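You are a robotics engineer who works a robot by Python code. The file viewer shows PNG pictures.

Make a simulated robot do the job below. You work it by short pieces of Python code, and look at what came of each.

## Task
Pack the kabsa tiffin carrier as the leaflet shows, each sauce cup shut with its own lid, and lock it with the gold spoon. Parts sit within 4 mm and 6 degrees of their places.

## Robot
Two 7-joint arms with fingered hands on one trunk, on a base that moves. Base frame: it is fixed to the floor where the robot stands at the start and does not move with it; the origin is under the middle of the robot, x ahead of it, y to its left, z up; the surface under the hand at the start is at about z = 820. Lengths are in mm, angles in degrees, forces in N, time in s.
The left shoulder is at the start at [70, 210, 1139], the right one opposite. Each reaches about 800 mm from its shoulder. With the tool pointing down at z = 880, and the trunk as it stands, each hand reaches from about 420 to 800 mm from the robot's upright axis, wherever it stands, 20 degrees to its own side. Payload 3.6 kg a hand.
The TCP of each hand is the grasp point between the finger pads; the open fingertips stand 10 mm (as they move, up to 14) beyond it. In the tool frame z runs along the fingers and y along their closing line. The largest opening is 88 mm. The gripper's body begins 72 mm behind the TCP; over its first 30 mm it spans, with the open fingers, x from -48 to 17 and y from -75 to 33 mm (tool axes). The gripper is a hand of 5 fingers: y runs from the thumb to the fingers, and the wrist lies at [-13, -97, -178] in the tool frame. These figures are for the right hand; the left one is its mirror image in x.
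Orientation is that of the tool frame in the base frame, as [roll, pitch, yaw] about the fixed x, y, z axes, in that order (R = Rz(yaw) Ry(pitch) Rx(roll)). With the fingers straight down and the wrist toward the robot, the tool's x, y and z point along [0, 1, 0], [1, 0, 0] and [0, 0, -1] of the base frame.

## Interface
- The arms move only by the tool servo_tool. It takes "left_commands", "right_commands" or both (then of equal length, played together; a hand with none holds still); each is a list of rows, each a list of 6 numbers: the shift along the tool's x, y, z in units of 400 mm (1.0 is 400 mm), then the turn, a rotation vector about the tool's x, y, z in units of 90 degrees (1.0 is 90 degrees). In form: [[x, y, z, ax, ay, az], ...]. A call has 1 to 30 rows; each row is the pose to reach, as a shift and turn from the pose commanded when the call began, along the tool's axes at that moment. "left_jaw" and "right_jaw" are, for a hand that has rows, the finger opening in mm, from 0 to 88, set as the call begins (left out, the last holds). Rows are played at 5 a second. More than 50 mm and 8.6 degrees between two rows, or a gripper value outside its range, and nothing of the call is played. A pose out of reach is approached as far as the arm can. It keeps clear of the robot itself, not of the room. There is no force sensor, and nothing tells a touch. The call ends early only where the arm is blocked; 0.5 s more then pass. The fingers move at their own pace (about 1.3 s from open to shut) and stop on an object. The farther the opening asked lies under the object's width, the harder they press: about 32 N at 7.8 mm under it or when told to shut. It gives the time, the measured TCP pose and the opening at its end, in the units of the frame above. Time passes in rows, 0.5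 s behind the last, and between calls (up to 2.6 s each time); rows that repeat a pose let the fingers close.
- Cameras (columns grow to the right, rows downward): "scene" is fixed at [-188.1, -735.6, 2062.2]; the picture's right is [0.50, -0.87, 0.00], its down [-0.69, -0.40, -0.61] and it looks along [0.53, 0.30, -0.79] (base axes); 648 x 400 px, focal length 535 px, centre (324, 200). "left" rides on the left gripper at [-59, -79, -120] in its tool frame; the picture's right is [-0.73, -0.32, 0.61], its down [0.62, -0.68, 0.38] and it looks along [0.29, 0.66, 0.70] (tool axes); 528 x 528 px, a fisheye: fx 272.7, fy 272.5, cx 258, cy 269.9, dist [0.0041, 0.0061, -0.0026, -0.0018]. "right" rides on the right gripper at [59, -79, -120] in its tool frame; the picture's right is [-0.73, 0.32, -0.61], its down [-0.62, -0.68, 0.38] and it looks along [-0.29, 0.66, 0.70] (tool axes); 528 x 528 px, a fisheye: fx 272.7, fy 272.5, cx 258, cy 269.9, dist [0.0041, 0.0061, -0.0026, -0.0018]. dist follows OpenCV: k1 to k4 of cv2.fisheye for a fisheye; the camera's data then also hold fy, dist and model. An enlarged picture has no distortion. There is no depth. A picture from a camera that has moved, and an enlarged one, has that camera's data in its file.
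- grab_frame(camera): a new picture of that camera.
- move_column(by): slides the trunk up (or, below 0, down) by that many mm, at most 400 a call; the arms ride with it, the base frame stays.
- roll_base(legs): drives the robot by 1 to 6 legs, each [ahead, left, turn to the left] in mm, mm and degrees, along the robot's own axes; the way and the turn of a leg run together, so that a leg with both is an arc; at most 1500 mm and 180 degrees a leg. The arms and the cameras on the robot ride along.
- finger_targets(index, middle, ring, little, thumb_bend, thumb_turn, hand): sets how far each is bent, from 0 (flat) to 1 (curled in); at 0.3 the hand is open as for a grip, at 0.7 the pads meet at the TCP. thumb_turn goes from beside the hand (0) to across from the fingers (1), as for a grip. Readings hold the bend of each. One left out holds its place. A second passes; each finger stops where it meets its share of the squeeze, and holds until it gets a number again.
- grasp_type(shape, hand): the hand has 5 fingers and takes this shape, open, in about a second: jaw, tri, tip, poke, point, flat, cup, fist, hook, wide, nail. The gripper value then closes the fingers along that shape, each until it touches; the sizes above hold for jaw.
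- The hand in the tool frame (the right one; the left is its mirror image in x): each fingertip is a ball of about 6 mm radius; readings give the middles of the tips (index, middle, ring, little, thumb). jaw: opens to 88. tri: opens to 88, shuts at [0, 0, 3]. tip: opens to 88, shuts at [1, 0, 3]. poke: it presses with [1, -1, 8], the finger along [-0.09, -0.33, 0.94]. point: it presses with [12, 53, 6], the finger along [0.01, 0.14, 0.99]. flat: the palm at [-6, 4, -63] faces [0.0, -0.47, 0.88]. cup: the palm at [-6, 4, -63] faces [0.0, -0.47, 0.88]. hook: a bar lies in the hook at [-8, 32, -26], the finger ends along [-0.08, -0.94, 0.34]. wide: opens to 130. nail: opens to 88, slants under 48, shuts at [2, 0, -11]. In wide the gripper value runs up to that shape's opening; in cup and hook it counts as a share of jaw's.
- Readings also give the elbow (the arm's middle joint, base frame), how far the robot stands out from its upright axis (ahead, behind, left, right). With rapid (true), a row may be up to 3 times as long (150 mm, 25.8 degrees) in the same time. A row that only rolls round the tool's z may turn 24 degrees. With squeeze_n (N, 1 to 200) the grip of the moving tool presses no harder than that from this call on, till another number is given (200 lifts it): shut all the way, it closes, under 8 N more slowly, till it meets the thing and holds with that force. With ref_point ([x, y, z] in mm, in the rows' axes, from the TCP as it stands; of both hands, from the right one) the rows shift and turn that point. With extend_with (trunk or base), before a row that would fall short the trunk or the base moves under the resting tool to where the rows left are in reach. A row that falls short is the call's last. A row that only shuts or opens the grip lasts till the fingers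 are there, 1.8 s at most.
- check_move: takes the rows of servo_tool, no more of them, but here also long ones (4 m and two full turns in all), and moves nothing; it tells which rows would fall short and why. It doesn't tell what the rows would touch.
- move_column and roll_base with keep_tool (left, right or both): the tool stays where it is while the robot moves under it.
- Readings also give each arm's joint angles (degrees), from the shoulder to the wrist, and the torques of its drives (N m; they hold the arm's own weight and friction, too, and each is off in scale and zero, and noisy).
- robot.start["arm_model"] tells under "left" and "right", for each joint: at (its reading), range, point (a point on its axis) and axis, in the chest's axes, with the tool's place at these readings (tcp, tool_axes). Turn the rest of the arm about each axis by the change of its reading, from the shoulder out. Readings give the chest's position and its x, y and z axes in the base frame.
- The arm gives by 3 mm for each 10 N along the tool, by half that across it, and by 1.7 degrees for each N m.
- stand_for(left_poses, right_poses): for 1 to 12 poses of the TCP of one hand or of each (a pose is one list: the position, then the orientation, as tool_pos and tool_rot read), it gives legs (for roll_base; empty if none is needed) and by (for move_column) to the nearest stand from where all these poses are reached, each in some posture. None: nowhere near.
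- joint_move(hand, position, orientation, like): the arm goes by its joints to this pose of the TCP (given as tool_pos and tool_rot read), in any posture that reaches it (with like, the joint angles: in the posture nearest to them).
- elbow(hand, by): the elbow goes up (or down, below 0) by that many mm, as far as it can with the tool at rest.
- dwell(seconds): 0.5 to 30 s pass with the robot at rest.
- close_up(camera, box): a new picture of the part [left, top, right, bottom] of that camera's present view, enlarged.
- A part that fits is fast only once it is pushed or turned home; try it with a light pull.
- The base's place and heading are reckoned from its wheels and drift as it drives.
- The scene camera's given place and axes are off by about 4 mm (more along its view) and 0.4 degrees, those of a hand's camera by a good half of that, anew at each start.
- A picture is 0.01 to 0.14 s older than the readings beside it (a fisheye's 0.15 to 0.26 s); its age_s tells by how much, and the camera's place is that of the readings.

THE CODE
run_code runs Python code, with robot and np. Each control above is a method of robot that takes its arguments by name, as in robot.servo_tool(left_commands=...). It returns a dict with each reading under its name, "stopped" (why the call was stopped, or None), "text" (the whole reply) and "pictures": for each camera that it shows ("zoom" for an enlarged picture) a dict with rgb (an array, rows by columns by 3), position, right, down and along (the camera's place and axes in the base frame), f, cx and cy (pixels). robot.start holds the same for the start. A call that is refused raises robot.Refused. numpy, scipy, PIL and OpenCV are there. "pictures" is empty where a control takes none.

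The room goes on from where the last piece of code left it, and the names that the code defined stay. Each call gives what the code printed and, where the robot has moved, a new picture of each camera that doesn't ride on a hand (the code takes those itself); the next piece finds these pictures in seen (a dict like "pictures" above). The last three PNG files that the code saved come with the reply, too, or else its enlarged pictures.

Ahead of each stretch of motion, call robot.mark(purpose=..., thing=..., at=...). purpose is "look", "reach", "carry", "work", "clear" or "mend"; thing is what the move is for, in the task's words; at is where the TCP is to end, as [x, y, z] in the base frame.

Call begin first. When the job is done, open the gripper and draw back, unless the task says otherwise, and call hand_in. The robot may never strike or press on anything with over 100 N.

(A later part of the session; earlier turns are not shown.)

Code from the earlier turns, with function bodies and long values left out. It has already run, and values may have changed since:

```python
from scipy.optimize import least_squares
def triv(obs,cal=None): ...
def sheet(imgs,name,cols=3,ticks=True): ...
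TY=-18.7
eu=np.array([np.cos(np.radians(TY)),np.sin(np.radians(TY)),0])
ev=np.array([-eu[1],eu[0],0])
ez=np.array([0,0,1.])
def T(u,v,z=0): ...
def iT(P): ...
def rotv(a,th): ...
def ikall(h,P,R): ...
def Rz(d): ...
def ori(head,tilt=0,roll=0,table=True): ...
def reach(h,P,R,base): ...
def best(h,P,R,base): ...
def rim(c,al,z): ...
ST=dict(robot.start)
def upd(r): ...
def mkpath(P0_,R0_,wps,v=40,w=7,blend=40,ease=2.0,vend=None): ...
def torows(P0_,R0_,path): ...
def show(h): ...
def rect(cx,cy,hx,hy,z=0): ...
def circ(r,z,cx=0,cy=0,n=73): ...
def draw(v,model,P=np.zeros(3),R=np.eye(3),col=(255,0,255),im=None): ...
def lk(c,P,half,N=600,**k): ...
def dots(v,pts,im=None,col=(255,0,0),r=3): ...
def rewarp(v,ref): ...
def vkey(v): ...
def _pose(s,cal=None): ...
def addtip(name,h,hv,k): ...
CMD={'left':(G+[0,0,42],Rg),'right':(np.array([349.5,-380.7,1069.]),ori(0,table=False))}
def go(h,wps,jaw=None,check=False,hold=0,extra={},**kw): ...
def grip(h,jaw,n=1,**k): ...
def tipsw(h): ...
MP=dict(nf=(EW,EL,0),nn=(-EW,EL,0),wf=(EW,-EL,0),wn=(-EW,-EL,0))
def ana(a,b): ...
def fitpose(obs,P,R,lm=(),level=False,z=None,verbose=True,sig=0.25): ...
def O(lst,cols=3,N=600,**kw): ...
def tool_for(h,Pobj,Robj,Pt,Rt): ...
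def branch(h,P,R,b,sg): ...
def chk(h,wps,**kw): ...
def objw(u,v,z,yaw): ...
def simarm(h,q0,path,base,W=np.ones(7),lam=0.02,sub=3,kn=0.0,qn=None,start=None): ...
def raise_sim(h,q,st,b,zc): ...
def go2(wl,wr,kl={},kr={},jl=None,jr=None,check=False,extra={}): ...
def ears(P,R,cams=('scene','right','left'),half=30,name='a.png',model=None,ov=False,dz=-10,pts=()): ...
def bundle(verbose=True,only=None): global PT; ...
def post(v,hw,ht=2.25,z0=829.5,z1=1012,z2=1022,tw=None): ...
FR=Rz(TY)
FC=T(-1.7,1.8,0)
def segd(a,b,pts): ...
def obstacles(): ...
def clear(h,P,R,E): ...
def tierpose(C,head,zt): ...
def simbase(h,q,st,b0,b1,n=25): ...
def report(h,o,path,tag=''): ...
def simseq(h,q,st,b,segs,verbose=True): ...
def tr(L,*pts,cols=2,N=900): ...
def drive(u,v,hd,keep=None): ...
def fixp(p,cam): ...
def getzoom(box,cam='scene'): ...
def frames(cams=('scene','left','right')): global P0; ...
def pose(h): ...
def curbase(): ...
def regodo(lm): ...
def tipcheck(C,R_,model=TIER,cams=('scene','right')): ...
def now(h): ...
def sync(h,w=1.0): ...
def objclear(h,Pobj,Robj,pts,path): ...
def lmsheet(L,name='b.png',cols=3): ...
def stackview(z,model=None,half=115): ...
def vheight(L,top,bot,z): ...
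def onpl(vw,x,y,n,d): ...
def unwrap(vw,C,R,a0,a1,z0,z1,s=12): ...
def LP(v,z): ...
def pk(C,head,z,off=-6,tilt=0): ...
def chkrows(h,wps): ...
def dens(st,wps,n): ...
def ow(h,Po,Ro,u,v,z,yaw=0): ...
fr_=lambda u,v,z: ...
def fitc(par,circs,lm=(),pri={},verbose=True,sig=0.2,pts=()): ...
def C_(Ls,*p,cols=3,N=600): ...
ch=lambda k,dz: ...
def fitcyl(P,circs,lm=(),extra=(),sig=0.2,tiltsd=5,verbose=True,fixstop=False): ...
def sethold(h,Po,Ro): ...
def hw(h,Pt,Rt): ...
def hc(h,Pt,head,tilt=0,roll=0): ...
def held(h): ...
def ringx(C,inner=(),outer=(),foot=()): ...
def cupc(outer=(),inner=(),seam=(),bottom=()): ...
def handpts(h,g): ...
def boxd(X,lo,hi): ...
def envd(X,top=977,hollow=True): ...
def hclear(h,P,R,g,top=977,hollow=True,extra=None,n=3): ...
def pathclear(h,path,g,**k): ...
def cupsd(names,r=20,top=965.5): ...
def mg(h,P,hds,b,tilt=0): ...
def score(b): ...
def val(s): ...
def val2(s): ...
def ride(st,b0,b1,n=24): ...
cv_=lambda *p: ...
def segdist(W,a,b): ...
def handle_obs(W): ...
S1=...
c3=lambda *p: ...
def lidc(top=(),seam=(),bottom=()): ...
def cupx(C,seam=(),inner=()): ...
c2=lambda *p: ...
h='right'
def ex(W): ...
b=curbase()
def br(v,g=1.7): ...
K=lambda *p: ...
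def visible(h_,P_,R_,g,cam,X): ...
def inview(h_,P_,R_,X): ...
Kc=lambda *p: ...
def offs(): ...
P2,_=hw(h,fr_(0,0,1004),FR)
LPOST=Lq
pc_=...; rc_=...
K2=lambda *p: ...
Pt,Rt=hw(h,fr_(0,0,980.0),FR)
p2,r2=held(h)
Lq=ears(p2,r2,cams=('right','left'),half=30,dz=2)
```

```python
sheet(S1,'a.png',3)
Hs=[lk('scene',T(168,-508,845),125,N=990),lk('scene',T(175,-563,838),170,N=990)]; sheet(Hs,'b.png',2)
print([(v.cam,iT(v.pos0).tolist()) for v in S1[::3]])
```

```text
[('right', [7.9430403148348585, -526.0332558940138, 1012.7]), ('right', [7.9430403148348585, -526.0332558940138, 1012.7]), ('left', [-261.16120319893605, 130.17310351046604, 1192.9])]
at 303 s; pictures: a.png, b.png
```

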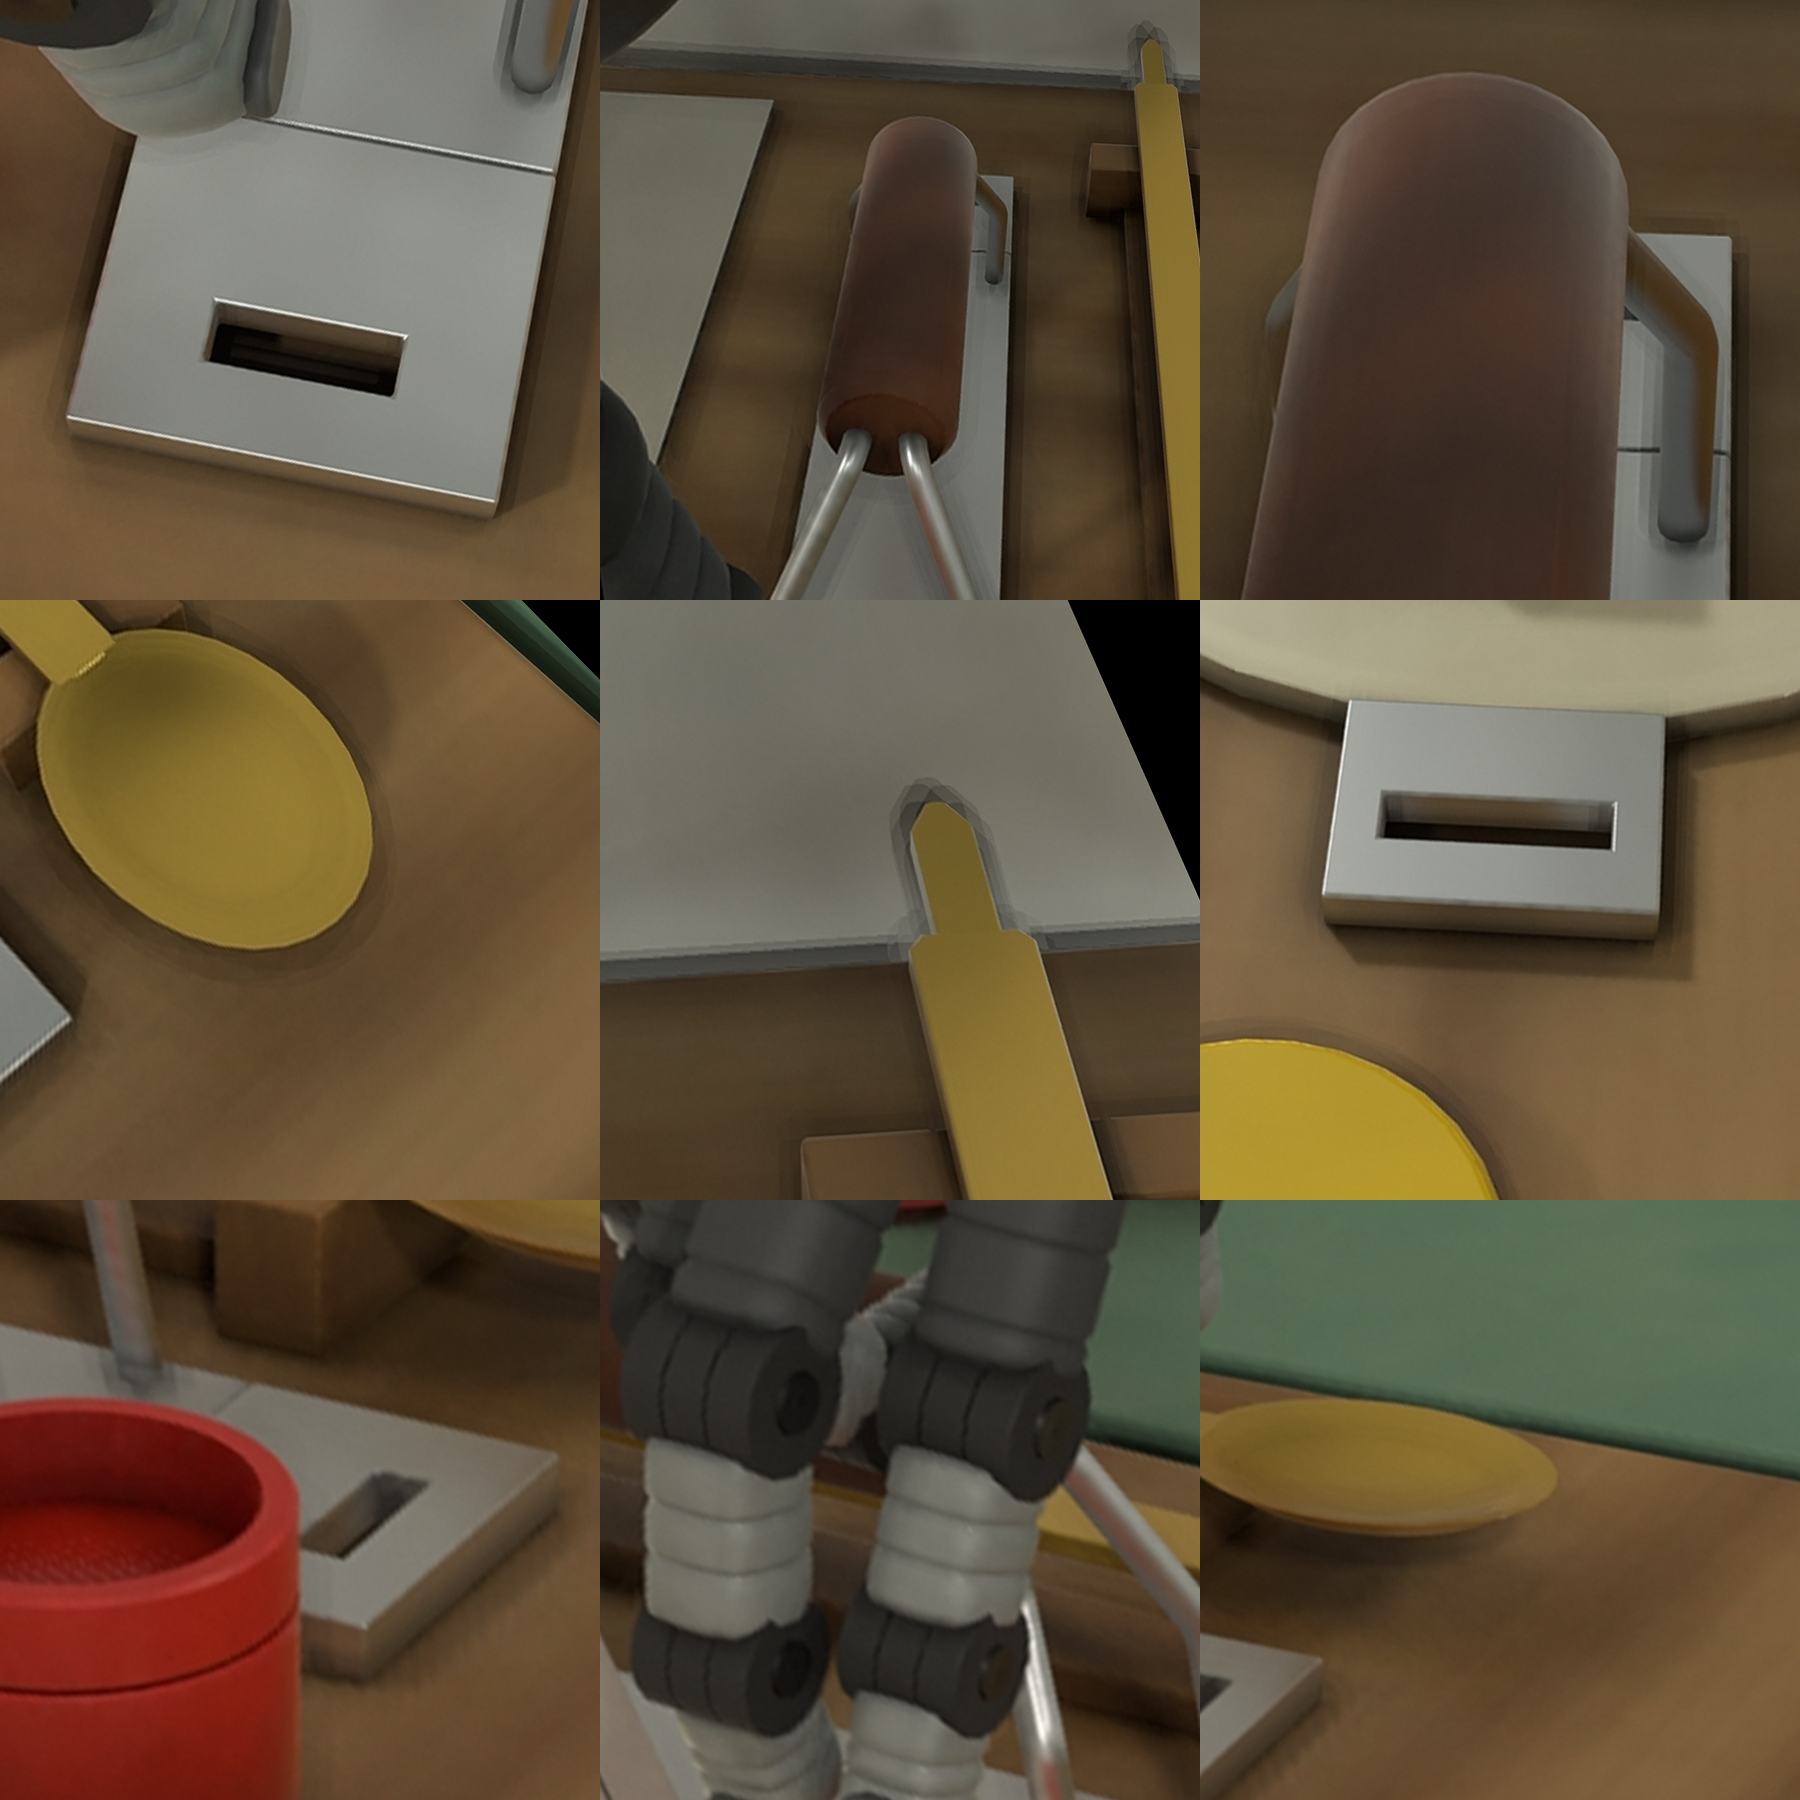

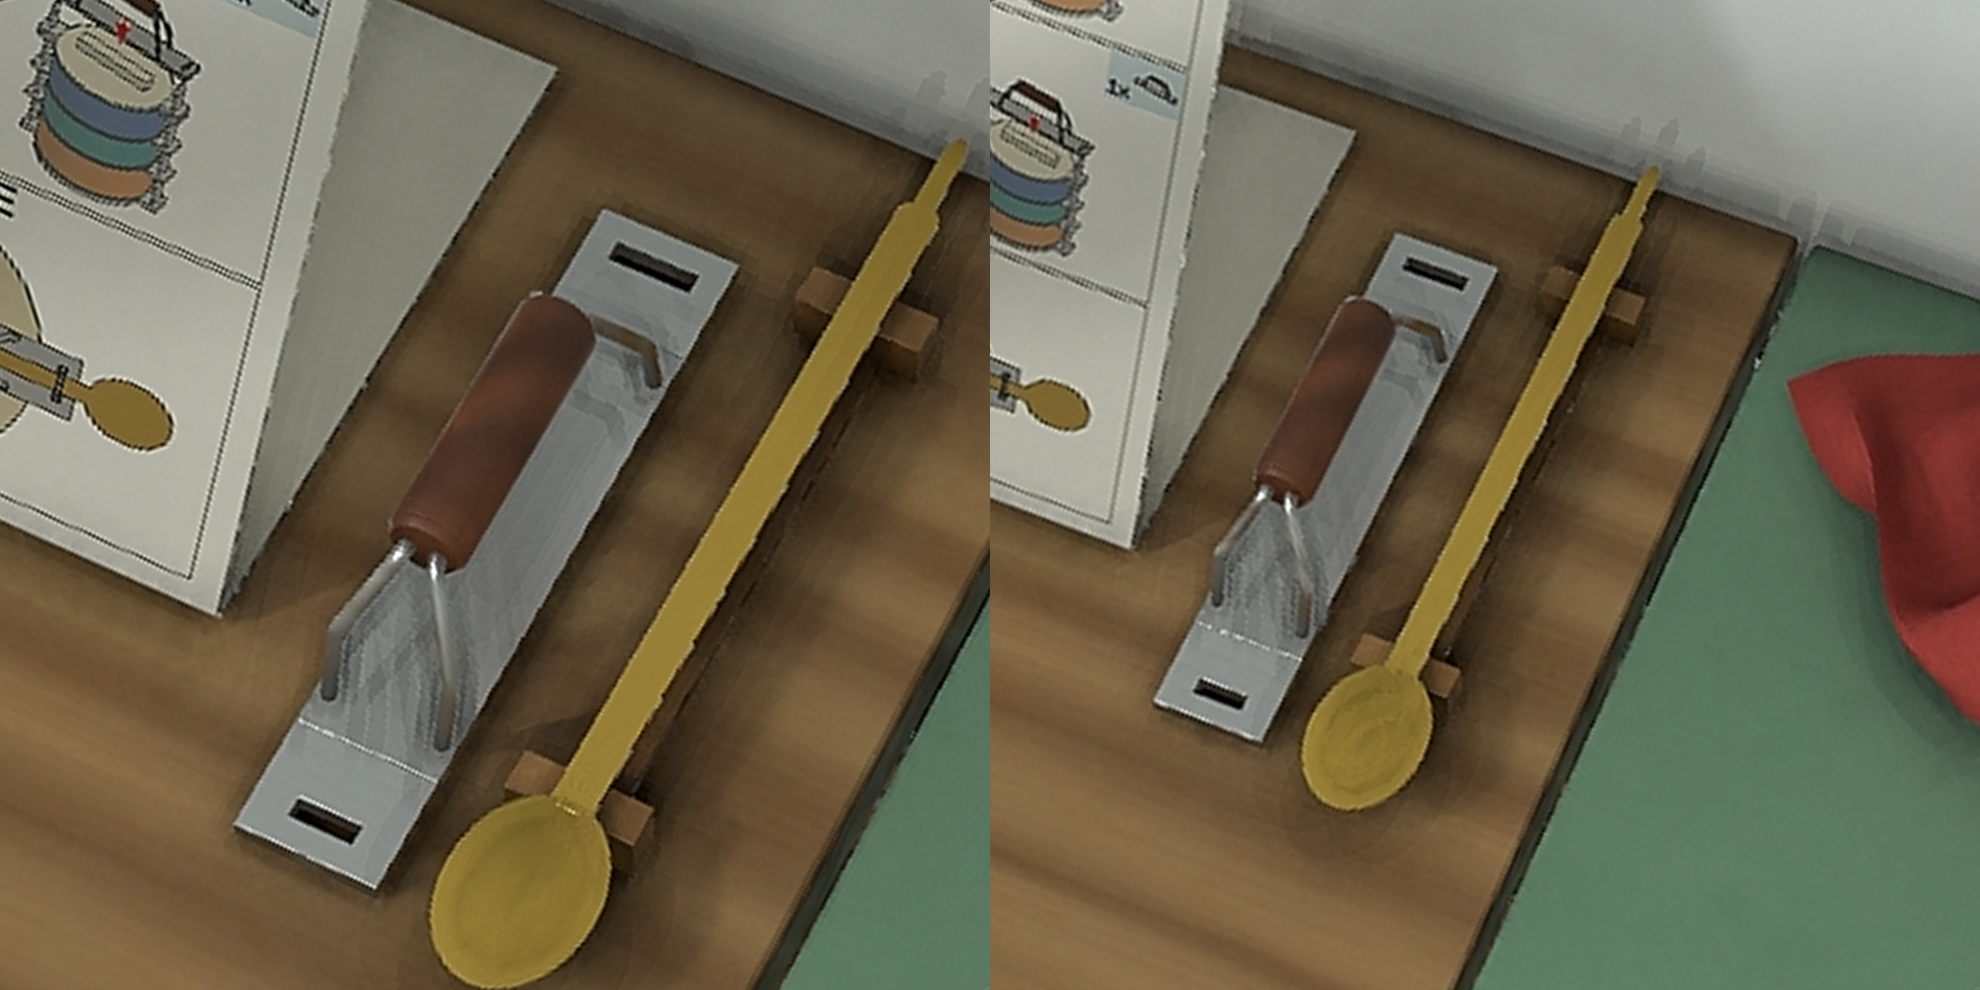

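```python
KH=lambda *p: C_(Hs,*p,cols=2,N=990); K1=lambda *p: C_(S1,*p)
ob=O(Hs,cols=2,N=990,nf=[(234,826)],nn=[(376,887)],wf=[(603,210)],wn=[(739,264)])+O(S1,nf=[(68,417),(361,1628)],nn=[(494,503),(557,1455)],wn=[(1731,236)],s_nfi=[(215,299)],s_nfo=[(203,360)],s_nni=[(409,335)],s_nno=[(396,398)])
HP,HR=fitpose(ob,T(168,-508,827),Rz(TY+90),level=True,z=827.)
loc=lambda X: np.round((X-HP)@HR,1)
print('foot nr',*[loc(onpl(*o,ez,827.5)) for o in KH((328,697),(443,748),(655,386))+K1((531,82),(1683,530))])
# grip as a cylinder along the plate
def cylres(x,obs):
    out=[]
    for v,a,b_ in obs:
        o,d=v.ray(a,b_); C=HP+HR@[x[0],0,x[1]]; n=np.cross(d,HR[:,1]); out.append(abs((C-o)@n)/np.linalg.norm(n)-x[2])
    return out
gob=KH((395,513),(460,406),(522,305),(470,553),(530,455),(593,343))+K1((822,392),(846,265),(866,165),(960,400),(969,270),(977,170),(1245,598),(1290,340),(1611,598),(1622,300))
s=least_squares(cylres,[0,48,10],args=(gob,)); print('grip x,z,r',s.x.round(1),s.fun.round(1))
print('grip ends',loc(onpl(*K1((888,434))[0],ez,827+s.x[1])),loc(onpl(*KH((425,543))[0],ez,827+s.x[1])))
for nm,a_,b_ in (('leaf base far',(557,68),(773,100)),):
    print(nm,iT(triv(KH(a_)+K1(b_))[0]))
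print('leaf corner',iT(onpl(*KH((220,614))[0],ez,823)),iT(PT['leaf_top']),iT(PT['leaf_bl']))
for nm,a_,b_ in (('tip',(962,141),(934,801)),('sh L',(897,212),(909,955)),('sh R',(938,222),(1036,939)),('neck L',(553,794),(52,682)),('neck R',(596,812),(114,636))):
    X,r=triv(KH(a_)+K1(b_)); print(nm,iT(X),r)
```

```text
pose [ 166.3 -508.5  827. ] roll,pitch,yaw [0.0, 0.0, 89.8] sd [0.14, 0.12, 50.0, 50.0, 50.0, 0.06] 
 res [2.5, 0.3, -2.8, -1.0, 2.9, 1.2, -2.6, -0.1, 2.7, 0.4, 1.3, -1.2, -2.4, -0.5, -1.3, 1.2, -0.7, -0.3, 0.2, 0.0, -0.1, -0.1, 0.1, 0.3, 0.1, 0.1] [('left', [-0.27, -0.61, 0.25, -0.06, -0.12, -0.07]), ('right', [-0.29, 1.63, 3.76, 0.21, -0.02, -0.37])]
foot nr [15.6 60.7  0.5] [-16.8  60.4   0.5] [-16.6 -59.2   0.5] [-15.3  60.9   0.5] [-14.1 -58.2   0.5]
grip x,z,r [ 1.3 47.5 10.7] [-0.5 -0.5 -0.6 -0.1  0.2 -0.6 -0.1  0.3  0.6  0.5  0.1 -0.1  0.2  0.6  0.3 -0.2]
grip ends [ 0.6 35.8 47.5] [ 1.4 34.2 47.5]
leaf base far [ 307.6 -455.   822.1]
leaf corner [ 116.7 -455.7  823. ] [ 264.1  -37.4 1086.4] [117.7 -46.9 833.9]
tip [ 325.2 -565.6  838.3] [1.11, 1.11]
sh L [ 297.4 -559.6  837.8] [1.16, 1.16]
sh R [ 299.1 -571.   837.8] [0.7, 0.7]
neck L [ 101.9 -557.5  836.9] [0.24, 0.24]
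neck R [ 102.  -569.2  836.7] [0.55, 0.55]
at 303 s; pictures: none, as the robot has not moved
```

```python
MP.update(hnf=[20,102.5,0],hnn=[-20,102.5,0],hwf=[20,-102.5,0],hwn=[-20,-102.5,0])
ob=O(Hs,cols=2,N=990,hnf=[(234,826)],hnn=[(376,887)],hwf=[(603,210)],hwn=[(739,264)])+O(S1,hnf=[(68,417),(361,1628)],hnn=[(494,503),(557,1455)],hwn=[(1731,236)],s_nfi=[(215,299)],s_nfo=[(203,360)],s_nni=[(409,335)],s_nno=[(396,398)])
HP,HR=fitpose(ob,T(168,-508,827),Rz(TY+90),level=True,z=827.)
print('foot',*[loc(onpl(*o,ez,827.5)) for o in KH((328,697),(443,748),(655,386))+K1((531,82),(1683,530))])
s=least_squares(cylres,[0,48,10],args=(gob,)); print('grip x,z,r',s.x.round(1),s.fun.round(1))
print('grip ends',loc(onpl(*K1((888,434))[0],ez,827+s.x[1])),loc(onpl(*KH((425,543))[0],ez,827+s.x[1])))
for nm,a_,b_ in (('tip',(962,141),(934,801)),('sh L',(897,212),(909,955)),('sh R',(938,222),(1036,939)),('neck L',(553,794),(52,682)),('neck R',(596,812),(114,636)),('knee far R',(650,345),(1695,345)),('rest far L',(812,266),(803,1139))):
    X,r=triv(KH(a_)+K1(b_)); print(nm,iT(X),r,loc(X))
def ex2(W):
    d={'table':W[:,2]-822.7,'spoon':boxd(W,(40,-586,822),(326,-542,840))}
    d['leafb']=boxd(W,(115,-456,822),(308,-37,826))
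    return d
G=HP+[0,0,s.x[1]]
for tl in (0,10,15,20,25,30):
    Rh=ori(89.8,tl); Pg=G+1.5*Rh[:,2]
    m,Q=best(h,Pg,Rh,b); m2=mg(h,Pg,[89.8],b,tl); m3=mg(h,fr_(0,0,1046),[0],b,tl); m4=mg(h,fr_(0,0,1095),[0],b,tl)
    print(tl,hclear(h,Pg,Rh,36,extra=ex2,n=2),hclear(h,Pg,Rh,20,extra=ex2,n=1),'margins',round(m2,1),round(m3,1),round(m4,1))
```

```text
pose [ 166.4 -508.5  827. ] roll,pitch,yaw [0.0, 0.0, 90.01] sd [0.14, 0.12, 50.0, 50.0, 50.0, 0.06] 
 res [0.0, -0.7, 0.3, 0.4, -0.3, -0.1, -0.1, 0.8, -0.2, -0.1, -0.1, 0.0, 0.5, -0.2, 0.0, -0.1, -0.0, 0.3, 0.1, 0.1, -0.1, -0.1, -0.2, 0.1, -0.1, -0.1] [('left', [-0.54, -0.04, 0.22, -0.02, -0.1, -0.08]), ('right', [1.01, 0.79, 1.75, 0.06, -0.03, 0.05])]
foot [15.8 60.7  0.5] [-16.6  60.5   0.5] [-16.8 -59.1   0.5] [-16.   60.8   0.5] [-16.  -59.1   0.5]
grip x,z,r [-0.4 53.2 10.5] [-0.1 -0.3 -0.5 -0.2  0.3 -0.4  0.1  0.2  0.1  0.1  0.   0.2  0.2  0.3  0.1 -0.1]
grip ends [-0.7 39.7 53.2] [-0.1 37.1 53.2]
tip [ 323.2 -567.   840.5] [0.18, 0.18] [ -58.6 -156.8   13.5]
sh L [ 295.4 -560.9  840.1] [0.34, 0.34] [ -52.5 -129.    13.1]
sh R [ 297.  -572.3  840.2] [0.13, 0.13] [ -63.8 -130.6   13.2]
neck L [ 100.5 -558.2  839.8] [0.3, 0.3] [-49.7  65.9  12.8]
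neck R [ 100.5 -569.8  839.5] [0.65, 0.65] [-61.4  65.9  12.5]
knee far R [ 223.6 -524.5  848.9] [0.37, 0.37] [-16.  -57.2  21.9]
rest far L [ 271.1 -548.3  837.8] [0.17, 0.17] [ -39.8 -104.7   10.8]
0 [(0.6, 'leaf', 'mid'), (30.9, 'spoon', 'thumb')] [(1.8, 'leaf', 'mid')] margins 17.5 14.9 13.8
10 [(4.7, 'leaf', 'mid'), (27.3, 'spoon', 'thumb')] [(6.3, 'leaf', 'mid')] margins 8.4 11.6 12.2
15 [(8.1, 'leaf', 'mid'), (25.8, 'spoon', 'thumb')] [(9.7, 'leaf', 'mid')] margins 1.3 10.2 9.9
20 [(12.0, 'leaf', 'mid'), (24.4, 'spoon', 'thumb')] [(13.5, 'leaf', 'mid')] margins -1 8.3 8.6
25 [(15.8, 'leaf', 'mid'), (23.3, 'spoon', 'thumb')] [(17.6, 'leaf', 'mid')] margins -1 5.9 6.8
30 [(18.4, 'leaf', 'mid'), (22.5, 'spoon', 'thumb')] [(21.8, 'leaf', 'mid')] margins -1 3.5 4.5
at 303 s; pictures: none, as the robot has not moved
```

```python
print('near rest',[iT(onpl(*o,ez,836.5)).round(1).tolist() for o in KH((525,751),(656,808),(632,843),(504,785))])
print('far rest',[iT(onpl(*o,ez,836.5)).round(1).tolist() for o in KH((816,266),(938,318),(917,351),(796,297))])
print('spoon',[iT(onpl(*o,ez,840)).round(1).tolist() for o in KH((553,794),(596,812),(897,212),(938,222),(962,141),(490,988),(430,900),(610,860))])
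def ex3(W): return {'leafb':boxd(W,(115,-456,822),(308,-37,826))}
for rl in (0,5,-5):
  for tl in (0,-3):
    Rs=ori(-90.7,tl,rl); Ps=T(121,-564.3,839); print(rl,tl,hclear(h,Ps,Rs,26,extra=ex3,n=2),hclear(h,Ps+[0,0,30],Rs,26,extra=ex3,n=1),hclear(h,Ps+[0,0,80],Rs,26,extra=ex3,n=1))
Q,m,E=reach(h,Ps,ori(-90.7,0),b)
for k in np.argsort(-m)[:40:6]: print(m[k].round(1),Q[k].round(),iT(E[k]) if len(E[k])==3 else '')
```

```text
near rest [[110.0, -545.8, 836.5], [110.4, -581.7, 836.5], [99.0, -580.7, 836.5], [99.2, -545.5, 836.5]]
far rest [[272.5, -548.7, 836.5], [272.3, -583.8, 836.5], [260.6, -583.2, 836.5], [261.5, -548.2, 836.5]]
spoon [[100.7, -558.2, 840.0], [101.1, -569.8, 840.0], [295.2, -561.2, 840.0], [297.2, -572.1, 840.0], [323.4, -567.0, 840.0], [46.6, -568.3, 840.0], [61.1, -544.6, 840.0], [90.8, -578.8, 840.0]]
0 0 [(5.2, 'leaf', 'cam'), (74.6, 'leafb', 'thumb')] [(16.3, 'leaf', 'cam')] [(39.2, 'leaf', 'cam')]
0 -3 [(12.7, 'leaf', 'cam'), (75.8, 'leafb', 'thumb')] [(22.5, 'leaf', 'cam')] [(44.0, 'leaf', 'cam')]
5 0 [(14.5, 'leaf', 'cam'), (74.6, 'leafb', 'thumb')] [(27.8, 'leaf', 'cam')] [(51.8, 'leaf', 'cam')]
5 -3 [(21.1, 'leaf', 'cam'), (75.8, 'leafb', 'thumb')] [(33.5, 'leaf', 'cam')] [(56.5, 'leaf', 'cam')]
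-5 0 [(2.2, 'leaf', 'cam'), (74.6, 'leafb', 'thumb')] [(6.5, 'leaf', 'cam')] [(27.0, 'leaf', 'cam')]
-5 -3 [(9.5, 'leaf', 'cam'), (75.8, 'leafb', 'thumb')] [(13.6, 'leaf', 'cam')] [(32.1, 'leaf', 'cam')]
20.5 [  82.   -3.  126.   74. -141.  -36.   83.] [-120.6 -171.1  -56.6]
17.3 [ 84.  -1. 130.  74.  33.  34. -93.] [-117.3 -177.1  -48. ]
15.0 [  72.   -8.  109.   74. -116.  -45.   71.] [-141.  -151.1 -103.1]
13.9 [  51.   -9.   77.   74.   95.   67. -114.] [-186.9 -161.5 -188.1]
13.3 [  65.  -10.   98.   74. -105.  -52.   68.] [-155.5 -147.9 -132.4]
12.9 [ 58. -10.  88.  74. -94. -60.  66.] [-171.1 -151.4 -161.1]
10.4 [  86.    0.  133.   74. -154.  -33.   91.] [-114.3 -183.7  -39.8]
at 303 s; pictures: none, as the robot has not moved
```

```python
def lst(h_,P_,R_,b_,n=14):
    Q,m,E=reach(h_,P_,R_,b_); u0,v0,hd,zc=b_; C=T(u0,v0,zc); Rc_=Rz(TY+hd)
    k=np.where(m>0)[0]; print(iT(P_),len(k))
    for i in k[np.linspace(0,len(k)-1,min(n,len(k))).astype(int)]: print('  ',m[i].round(1),Q[i].round(),iT(Rc_@E[i]+C).round())
lst(h,Ps,ori(-90.7,-2,3),b); lst(h,fr_(0,-330,1007),ori(0,0),b); lst(h,fr_(0,-110,1007),ori(0,0),b)
print(b)
```

```text
[ 121.  -564.3  839. ] 64
   0.7 [ 37.  -4.  56.  78. -63. -80.  69.] [-175. -373. 1012.]
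   10.3 [ 45.  -9.  70.  78. -75. -71.  66.] [-159. -340. 1040.]
   11.9 [ 57. -11.  88.  78. -89. -58.  64.] [-136. -314. 1085.]
   13.3 [  70.  -10.  106.   78. -106.  -45.   66.] [-110. -306. 1136.]
   18.3 [  81.   -5.  123.   78. -129.  -34.   75.] [ -85. -319. 1185.]
   1.9 [  90.    3.  139.   78. -162.  -27.   96.] [ -63. -350. 1228.]
   3.8 [  78.   62. -119.   78.   67.  -77.  149.] [ -79. -614. 1202.]
   5.4 [  41.   -7.   63.   78.  111.   76. -113.] [-168. -355. 1025.]
   12.4 [  52.  -11.   80.   78.   97.   63. -116.] [-146. -322. 1066.]
   12.3 [  65.  -11.   98.   78.   81.   50. -116.] [-120. -307. 1115.]
   15.9 [  77.   -7.  116.   78.   61.   38. -110.] [ -94. -312. 1166.]
   14.3 [ 87.  -0. 133.  78.  33.  29. -94.] [ -71. -335. 1212.]
   3.3 [  93.   56. -144.   78. -101.   67.  -28.] [ -62. -586. 1235.]
   1.4 [  74.   63. -111.   78. -116.   80.  -32.] [ -84. -620. 1193.]
[  -1.7 -328.2 1007. ] 26
   3.3 [ 124.   54. -144.  134.   48.  -72.  118.] [ -77. -590. 1337.]
   6.3 [ 120.   57. -139.  134.   48.  -75.  115.] [ -77. -599. 1321.]
   0.8 [ 109.   62. -126.  134.   46.  -80.  110.] [ -78. -614. 1287.]
   6.3 [ 120.   57. -139.  134. -132.   75.  -65.] [ -77. -599. 1321.]
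   0.8 [ 109.   62. -126.  134. -134.   80.  -70.] [ -78. -614. 1287.]
   9.1 [-56. 126.  36. 134.  48. -72. 118.] [ -77. -590. 1337.]
   0.7 [-65. 120.  47. 134.  47. -77. 113.] [ -77. -607. 1304.]
   5.2 [-44. 142.  19. 134.  49. -58. 132.] [ -89. -531. 1407.]
   9.7 [-48. 135.  25. 134.  49. -63. 126.] [ -83. -557. 1381.]
   9.7 [ -53.  129.   32.  134. -131.   69.  -59.] [ -79. -580. 1352.]
   5.5 [ -60.  123.   41.  134. -132.   75.  -65.] [ -77. -599. 1321.]
   1.7 [ -43.  145.   16.  134. -131.   55.  -45.] [ -94. -518. 1418.]
   8.5 [ -46.  138.   22.  134. -131.   61.  -51.] [ -86. -545. 1394.]
   9.7 [ -50.  132.   28.  134. -131.   66.  -57.] [ -80. -569. 1367.]
[  -1.7 -108.2 1007. ] 22
   14.4 [ 114.   11. -132.   99.   72.  -67.  122.] [ -79. -358. 1355.]
   11.4 [ 111.   13. -129.   99.   70.  -70.  121.] [ -72. -365. 1344.]
   5.6 [ 106.   16. -122.   99.   66.  -75.  119.] [ -61. -378. 1320.]
   2.8 [ 104.   18. -119.   99.   64.  -78.  118.] [ -56. -383. 1307.]
   0.7 [ 123.   -0. -146.   99.   83.  -51.  126.] [-122. -319. 1398.]
   6.1 [ 120.    4. -141.   99.   79.  -58.  125.] [-103. -336. 1383.]
   9.0 [ 118.    7. -138.   99.   77.  -61.  124.] [ -94. -343. 1374.]
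   14.4 [ 114.   11. -132.   99. -108.   67.  -58.] [ -79. -358. 1355.]
   11.4 [ 111.   13. -129.   99. -110.   70.  -59.] [ -72. -365. 1344.]
   5.6 [ 106.   16. -122.   99. -114.   75.  -61.] [ -61. -378. 1320.]
   0.0 [ 101.   19. -115.   99. -118.   81.  -64.] [ -52. -388. 1294.]
   0.7 [ 123.   -0. -146.   99.  -97.   51.  -54.] [-122. -319. 1398.]
   6.1 [ 120.    4. -141.   99. -101.   58.  -55.] [-103. -336. 1383.]
   11.9 [ 116.    9. -135.   99. -106.   64.  -57.] [ -86. -351. 1365.]
(-508.67665242934766, -319.5556952030115, 29.54414861786003, 1248.6)
at 303 s; pictures: none, as the robot has not moved
```

```python
def mgb(h_,P_,R_,b_):
    Q,m,E=reach(h_,P_,R_,b_)
    if not len(m): return -1
    k=(Q[:,5]<5)&(Q[:,2]<20)&(Q[:,0]>0)
    return round(float(m[k].max())) if k.any() else -1
Rh=ori(90,10); Rs=ori(-90.7,-2,3); Rl_=CMD['left'][1]
poses=[('hpick',G,Rh),('hplace',fr_(0,0,1095),ori(0,10)),('spick',Ps,Rs),('s0',fr_(0,-330,1007),ori(0,-2,3)),('s1',fr_(0,-220,1007),ori(0,-2,3)),('s2',fr_(0,-100,1007),ori(0,-2,3))]
import time; t0=time.time()
for du,dv,dh,dz in [(0,0,0,0),(0,0,0,60),(0,0,0,120),(0,0,0,170),(-60,0,0,60),(-60,0,0,120),(-100,0,0,60),(0,0,-20,60),(0,0,-20,120),(-50,60,-30,100),(0,80,0,100),(0,120,-20,100)]:
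    bb=(b[0]+du,b[1]+dv,b[2]+dh,b[3]+dz); print((du,dv,dh,dz),[(n,mgb(h,P_,R_,bb)) for n,P_,R_ in poses],'left',mgb('left',*CMD['left'],bb))
print(time.time()-t0); print({k:v for k,v in ST.items() if 'col' in k or 'chest' in k or 'trunk' in k or 'stand' in k})
```

```text
(0, 0, 0, 0) [('hpick', 8), ('hplace', 12), ('spick', 9), ('s0', 8), ('s1', 12), ('s2', 15)] left 42
(0, 0, 0, 60) [('hpick', -1), ('hplace', 11), ('spick', 16), ('s0', 11), ('s1', 12), ('s2', 16)] left 45
(0, 0, 0, 120) [('hpick', -1), ('hplace', 12), ('spick', 21), ('s0', 12), ('s1', 13), ('s2', 17)] left 51
(0, 0, 0, 170) [('hpick', -1), ('hplace', 11), ('spick', 16), ('s0', 15), ('s1', 14), ('s2', 18)] left 58
(-60, 0, 0, 60) [('hpick', -1), ('hplace', 13), ('spick', 18), ('s0', 16), ('s1', 16), ('s2', 18)] left 51
(-60, 0, 0, 120) [('hpick', -1), ('hplace', 15), ('spick', -1), ('s0', 20), ('s1', 18), ('s2', 21)] left 56
(-100, 0, 0, 60) [('hpick', -1), ('hplace', 15), ('spick', -1), ('s0', 21), ('s1', 20), ('s2', 22)] left 52
(0, 0, -20, 60) [('hpick', -1), ('hplace', -1), ('spick', 14), ('s0', 18), ('s1', 20), ('s2', 13)] left 33
(0, 0, -20, 120) [('hpick', -1), ('hplace', -1), ('spick', -1), ('s0', 19), ('s1', 20), ('s2', 12)] left 39
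(-50, 60, -30, 100) [('hpick', -1), ('hplace', -1), ('spick', -1), ('s0', 28), ('s1', 25), ('s2', 11)] left 29
(0, 80, 0, 100) [('hpick', -1), ('hplace', 11), ('spick', 24), ('s0', 14), ('s1', 11), ('s2', 14)] left 35
(0, 120, -20, 100) [('hpick', -1), ('hplace', 10), ('spick', -1), ('s0', 22), ('s1', 19), ('s2', 19)] left 17
0.24419164657592773
{'trunk travel left (down, up)': [-784.0, 156.0], 'stands out': [644.0, 267.0, 551.0, 271.0], 'chest position': [-42.8, -240.2, 1250.0], 'chest axes': [[0.9822, 0.1879, -0.0025], [-0.1879, 0.9822, -0.0016], [0.0021, 0.002, 1.0]]}
at 303 s; pictures: none, as the robot has not moved
```

```python
P,R=CMD[h]; Rh=ori(90,11); G=HP+[0,0,53]; Pg=G+1.0*Rh[:,2]-1.5*ev
wps=[(P+[0,0,62],ori(0,0)),(T(15,-140,1058),ori(18,2)),(T(85,-420,1030),ori(68,8)),(Pg+[0,0,85]-18*ev-15*eu,Rh),(Pg+[0,0,34]-5*ev,Rh)]; bl=[25,60,80,40]
def ex4(W):
    d=ex2(W); d['hgrip']=segdist(W,(128,-508.5,880),(205,-508.5,880))-10.5; return d
path=mkpath(P,R,wps,v=12,w=3,blend=bl); print(pathclear(h,path,38,extra=ex4,top=960)); print(hclear(h,Pg,Rh,38,extra=ex4))
Pp=fr_(0,0,1046+53)
car=[(Pg+[0,0,40]-5*ev,Rh),(T(90,-520,1000),Rh),(T(40,-380,1105),ori(50,11)),(T(10,-160,1115),ori(10,11)),(Pp+[0,0,8],ori(0,11)),(Pp,ori(0,11))]
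simseq(h,np.array(ST['right_joint angles']),(P,R),b,[('to handle',wps),('down',[(Pg,Rh)]),('carry',car),('seat',[(fr_(0,0,1051),ori(0,11))])])
print(chk(h,wps+[(Pg,Rh)],v=50)); print(chk(h,wps+[(Pg,Rh)]+car+[(fr_(0,0,1051),ori(0,11))],v=50))
```

```text
[('leaf', (14.2, 'mid', 59)), ('hgrip', (22.9, 'thumb', 59)), ('wpost', (23.9, 'thumb', 12)), ('tier', (46.8, 'mid', 0))]
[(6.7, 'leaf', 'mid'), (7.4, 'hgrip', 'mid'), (26.4, 'spoon', 'thumb')]
   to handle e0 m0(j5) dq18 c(33, ('palm', 'leaf'))
   down e0 m0(j5) dq3 c(25, ('palm', 'leaf'))
   carry e0 m0(j6) dq18 c(26, ('palm', 'leaf'))
   seat e0 m1(j6) dq2 c(96, ('palm', 'post')) [ 108.   -6. -123.   76.   70.  -78.  115.]
every row is in reach
every row is in reach
at 303 s; pictures: scene
```

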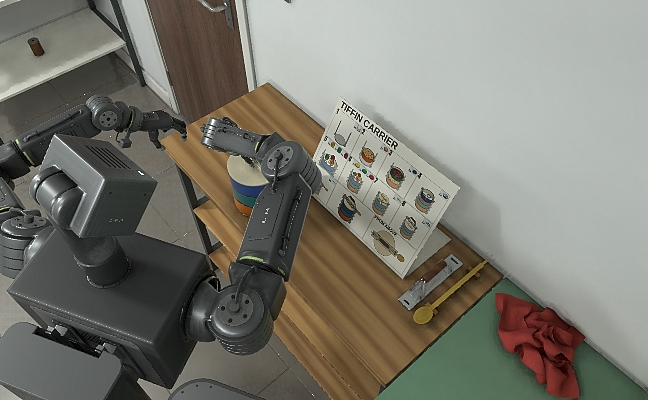

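```python
path=mkpath(P,R,wps+[(Pg,Rh)],v=35,w=6,blend=bl+[5]); o=simarm(h,np.array(ST['right_joint angles']),path,b,start=(P,R))
for (p_,r_),x in list(zip(path,o))[::2]: print(iT(p_).round(),x[0].round(),round(x[1],1))
lst(h,Pg,Rh,b,10); lst(h,Pg,ori(90,4),b,10)
```

```text
[  0.  -0. 998.] [  97.   -1. -116.   71.   68.  -76.  109.] 0.0
[   1.  -10. 1049.] [ 103.    2. -113.   75.   72.  -80.  105.] 0.0
[   8.  -76. 1055.] [ 107.   17. -115.   96.   66.  -75.  104.] 0.0
[  18. -144. 1056.] [ 111.   32. -119.  111.   60.  -69.   99.] 0.0
[  33. -211. 1051.] [ 114.   49. -124.  120.   53.  -58.   85.] 0.0
[  49. -277. 1044.] [ 118.   65. -130.  122.   55.  -44.   61.] 0.0
[  66. -343. 1038.] [ 125.   79. -136.  118.   76.  -34.   20.] 0.0
[  86. -409. 1025.] [ 125.   88. -136.  107.  108.  -37.  -29.] 0.0
[ 113. -465. 1002.] [ 120.   86. -138.   90.  137.  -46.  -69.] 0.0
[ 145. -515.  968.] [  98.   76. -128.   63.  160.  -62. -100.] 0.0
[ 166. -515.  913.] [  73.   65. -107.   43.  163.  -70. -109.] 0.0
[ 166. -510.  879.] [  65.   60. -102.   35.  164.  -71. -112.] 0.0
[ 166.4 -509.8  879. ] 32
   4.7 [  53.   57.  -71.   30.  141.  -76. -108.] [ -90. -603. 1145.]
   2.5 [  48.   56.  -55.   30.  129.  -79. -106.] [ -93. -602. 1136.]
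   2.8 [  76.   53. -144.   30. -161.  -74. -122.] [ -68. -582. 1180.]
   5.9 [  57.   58.  -82.   30.  149.  -75. -110.] [ -87. -602. 1151.]
   4.0 [ 52.  57. -65.  30. -43.  77.  73.] [ -91. -603. 1142.]
   0.7 [ 46.  55. -45.  30. -59.  80.  76.] [ -95. -600. 1129.]
   7.7 [  74.   55. -135.   30.   11.   73.   60.] [ -71. -587. 1177.]
   7.9 [  68.   57. -114.   30.   -6.   73.   64.] [ -78. -595. 1168.]
   7.3 [ 63.  58. -98.  30. -18.  74.  67.] [ -83. -600. 1160.]
   5.4 [ 55.  58. -76.  30. -35.  76.  71.] [ -88. -603. 1148.]
[ 166.4 -509.8  879. ] 38
   11.5 [  56.   61.  -77.   40.  137.  -70. -101.] [ -92. -617. 1160.]
   7.1 [ 47.  59. -53.  40. 121. -74. -97.] [ -99. -616. 1140.]
   2.0 [ 40.  55. -33.  40. 105. -79. -95.] [-105. -610. 1121.]
   10.3 [  67.   61. -101.   40.  154.  -66. -106.] [ -84. -613. 1178.]
   11.5 [ 56.  61. -77.  40. -43.  70.  79.] [ -92. -617. 1160.]
   7.1 [ 47.  59. -53.  40. -59.  74.  83.] [ -99. -616. 1140.]
   2.0 [ 40.  55. -33.  40. -75.  79.  85.] [-105. -610. 1121.]
   11.1 [  81.   57. -136.   40.   -0.   64.   65.] [ -71. -596. 1201.]
   15.7 [  73.   60. -114.   40.  -18.   65.   71.] [ -79. -608. 1186.]
   12.4 [ 59.  61. -83.  40. -39.  69.  78.] [ -90. -617. 1164.]
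at 303 s; pictures: none, as the robot has not moved
```

```python
for tl in (6,9,12):
    for rl in (0,-6,-12,6):
        Rh_=ori(90,tl,rl); Pg_=G+1.0*Rh_[:,2]-1.5*ev; Q,m,E=reach(h,Pg_,Rh_,b); k=(Q[:,5]<5)&(Q[:,4]>0) if len(m) else []
        print(tl,rl,'z in table',np.round(Rz(-TY)@Rh_[:,2],2).tolist(),hclear(h,Pg_,Rh_,36,extra=ex4,n=2),'pick',round(m[k].max()) if len(m) and k.any() else -1,'place',mgb(h,fr_(0,0,1099),ori(0,tl,rl),b),mgb(h,fr_(0,0,1051),ori(0,tl,rl),b))
```

```text
6 0 z in table [0.0, 0.1, -0.99] [(3.9, 'leaf', 'mid'), (6.4, 'hgrip', 'idx')] pick 12 place 13 13
6 -6 z in table [0.1, 0.1, -0.99] [(3.4, 'leaf', 'mid'), (6.3, 'hgrip', 'mid')] pick 20 place 10 10
6 -12 z in table [0.21, 0.1, -0.97] [(3.4, 'leaf', 'mid'), (6.3, 'hgrip', 'mid')] pick 26 place 6 6
6 6 z in table [-0.1, 0.1, -0.99] [(5.5, 'leaf', 'mid'), (6.1, 'hgrip', 'ring')] pick -1 place 16 15
9 0 z in table [0.0, 0.16, -0.99] [(5.6, 'leaf', 'mid'), (6.4, 'hgrip', 'idx')] pick 9 place 12 12
9 -6 z in table [0.1, 0.16, -0.98] [(5.4, 'leaf', 'mid'), (6.4, 'hgrip', 'mid')] pick 17 place 9 9
9 -12 z in table [0.21, 0.16, -0.97] [(5.4, 'leaf', 'mid'), (6.4, 'hgrip', 'mid')] pick 23 place 5 6
9 6 z in table [-0.1, 0.16, -0.98] [(6.2, 'hgrip', 'ring'), (6.9, 'leaf', 'mid')] pick -1 place 14 15
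12 0 z in table [0.0, 0.21, -0.98] [(6.4, 'hgrip', 'mid'), (7.6, 'leaf', 'mid')] pick 5 place 12 11
12 -6 z in table [0.1, 0.21, -0.97] [(6.4, 'hgrip', 'idx'), (7.5, 'leaf', 'mid')] pick 14 place 9 8
12 -12 z in table [0.2, 0.21, -0.96] [(6.4, 'hgrip', 'idx'), (7.7, 'leaf', 'mid')] pick 20 place 5 5
12 6 z in table [-0.1, 0.21, -0.97] [(6.3, 'hgrip', 'ring'), (8.5, 'leaf', 'mid')] pick -1 place 14 13
at 303 s; pictures: none, as the robot has not moved
```

```python
P,R=CMD[h]; Rh=ori(90,10,-3); Pg=G+1.0*Rh[:,2]-1.5*ev
wps=[(P+[0,0,62],ori(0,0)),(T(15,-140,1058),ori(18,2)),(T(80,-420,1030),ori(66,8,-2)),(Pg+[0,0,85]-20*ev-20*eu,Rh),(Pg+[0,0,34]-5*ev,Rh)]; bl=[25,60,80,40]
print(pathclear(h,mkpath(P,R,wps,v=12,w=3,blend=bl),36,extra=ex4,top=960))
robot.mark(purpose='clear',thing='cream cover',at=(P+[0,0,62]).tolist())
grip(h,36,n=1)
robot.mark(purpose='reach',thing='handle',at=Pg.tolist())
go(h,wps,v=30,w=5,blend=bl,ease=4,hold=1)
frames(); P,R=now(h)
Lq=[lk(c,G+[0,0,5],70,N=660) for c in ('scene','left','right')]+[lk('right',HP+92*HR[:,1],32,N=660),lk('right',HP-92*HR[:,1],32,N=660),lk('scene',fr_(0,0,985),110,N=660)]; sheet(Lq,'a.png',3)
```

```text
[('leaf', (14.5, 'mid', 59)), ('hgrip', (21.8, 'idx', 59)), ('wpost', (23.8, 'thumb', 12)), ('tier', (47.4, 'mid', 0))]
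right T [ -3.1   0.  988.5] rot [179.2, -1.2, 71.4] gap 29.2 q [96.3, -1.3, -116.3, 70.9, 66.5, -75.6, 110.4] t 305.3 stopped None
[[7.0, 18.1, 2.1], [-8.8, 16.8, 1.7], [-21.0, -4.4, -49.7], [-30.0, -7.0, -55.8], [1.1, -13.8, 0.6]]
right T [ 166.2 -513.6  912. ] rot [169.9, 2.9, 161.4] gap 36.6 q [69.7, 67.8, -100.4, 48.1, 157.5, -65.4, -108.7] t 312.3 stopped None
  meas-cmd [-0.3  1.2 -1. ] [0.1, 0.1, 0.05]
now [ 165.  -514.4  912.5] now-cmd [-1.5  0.4 -0.5] [0.14, 0.11, 0.02]
at 312 s; pictures: scene, a.png
```

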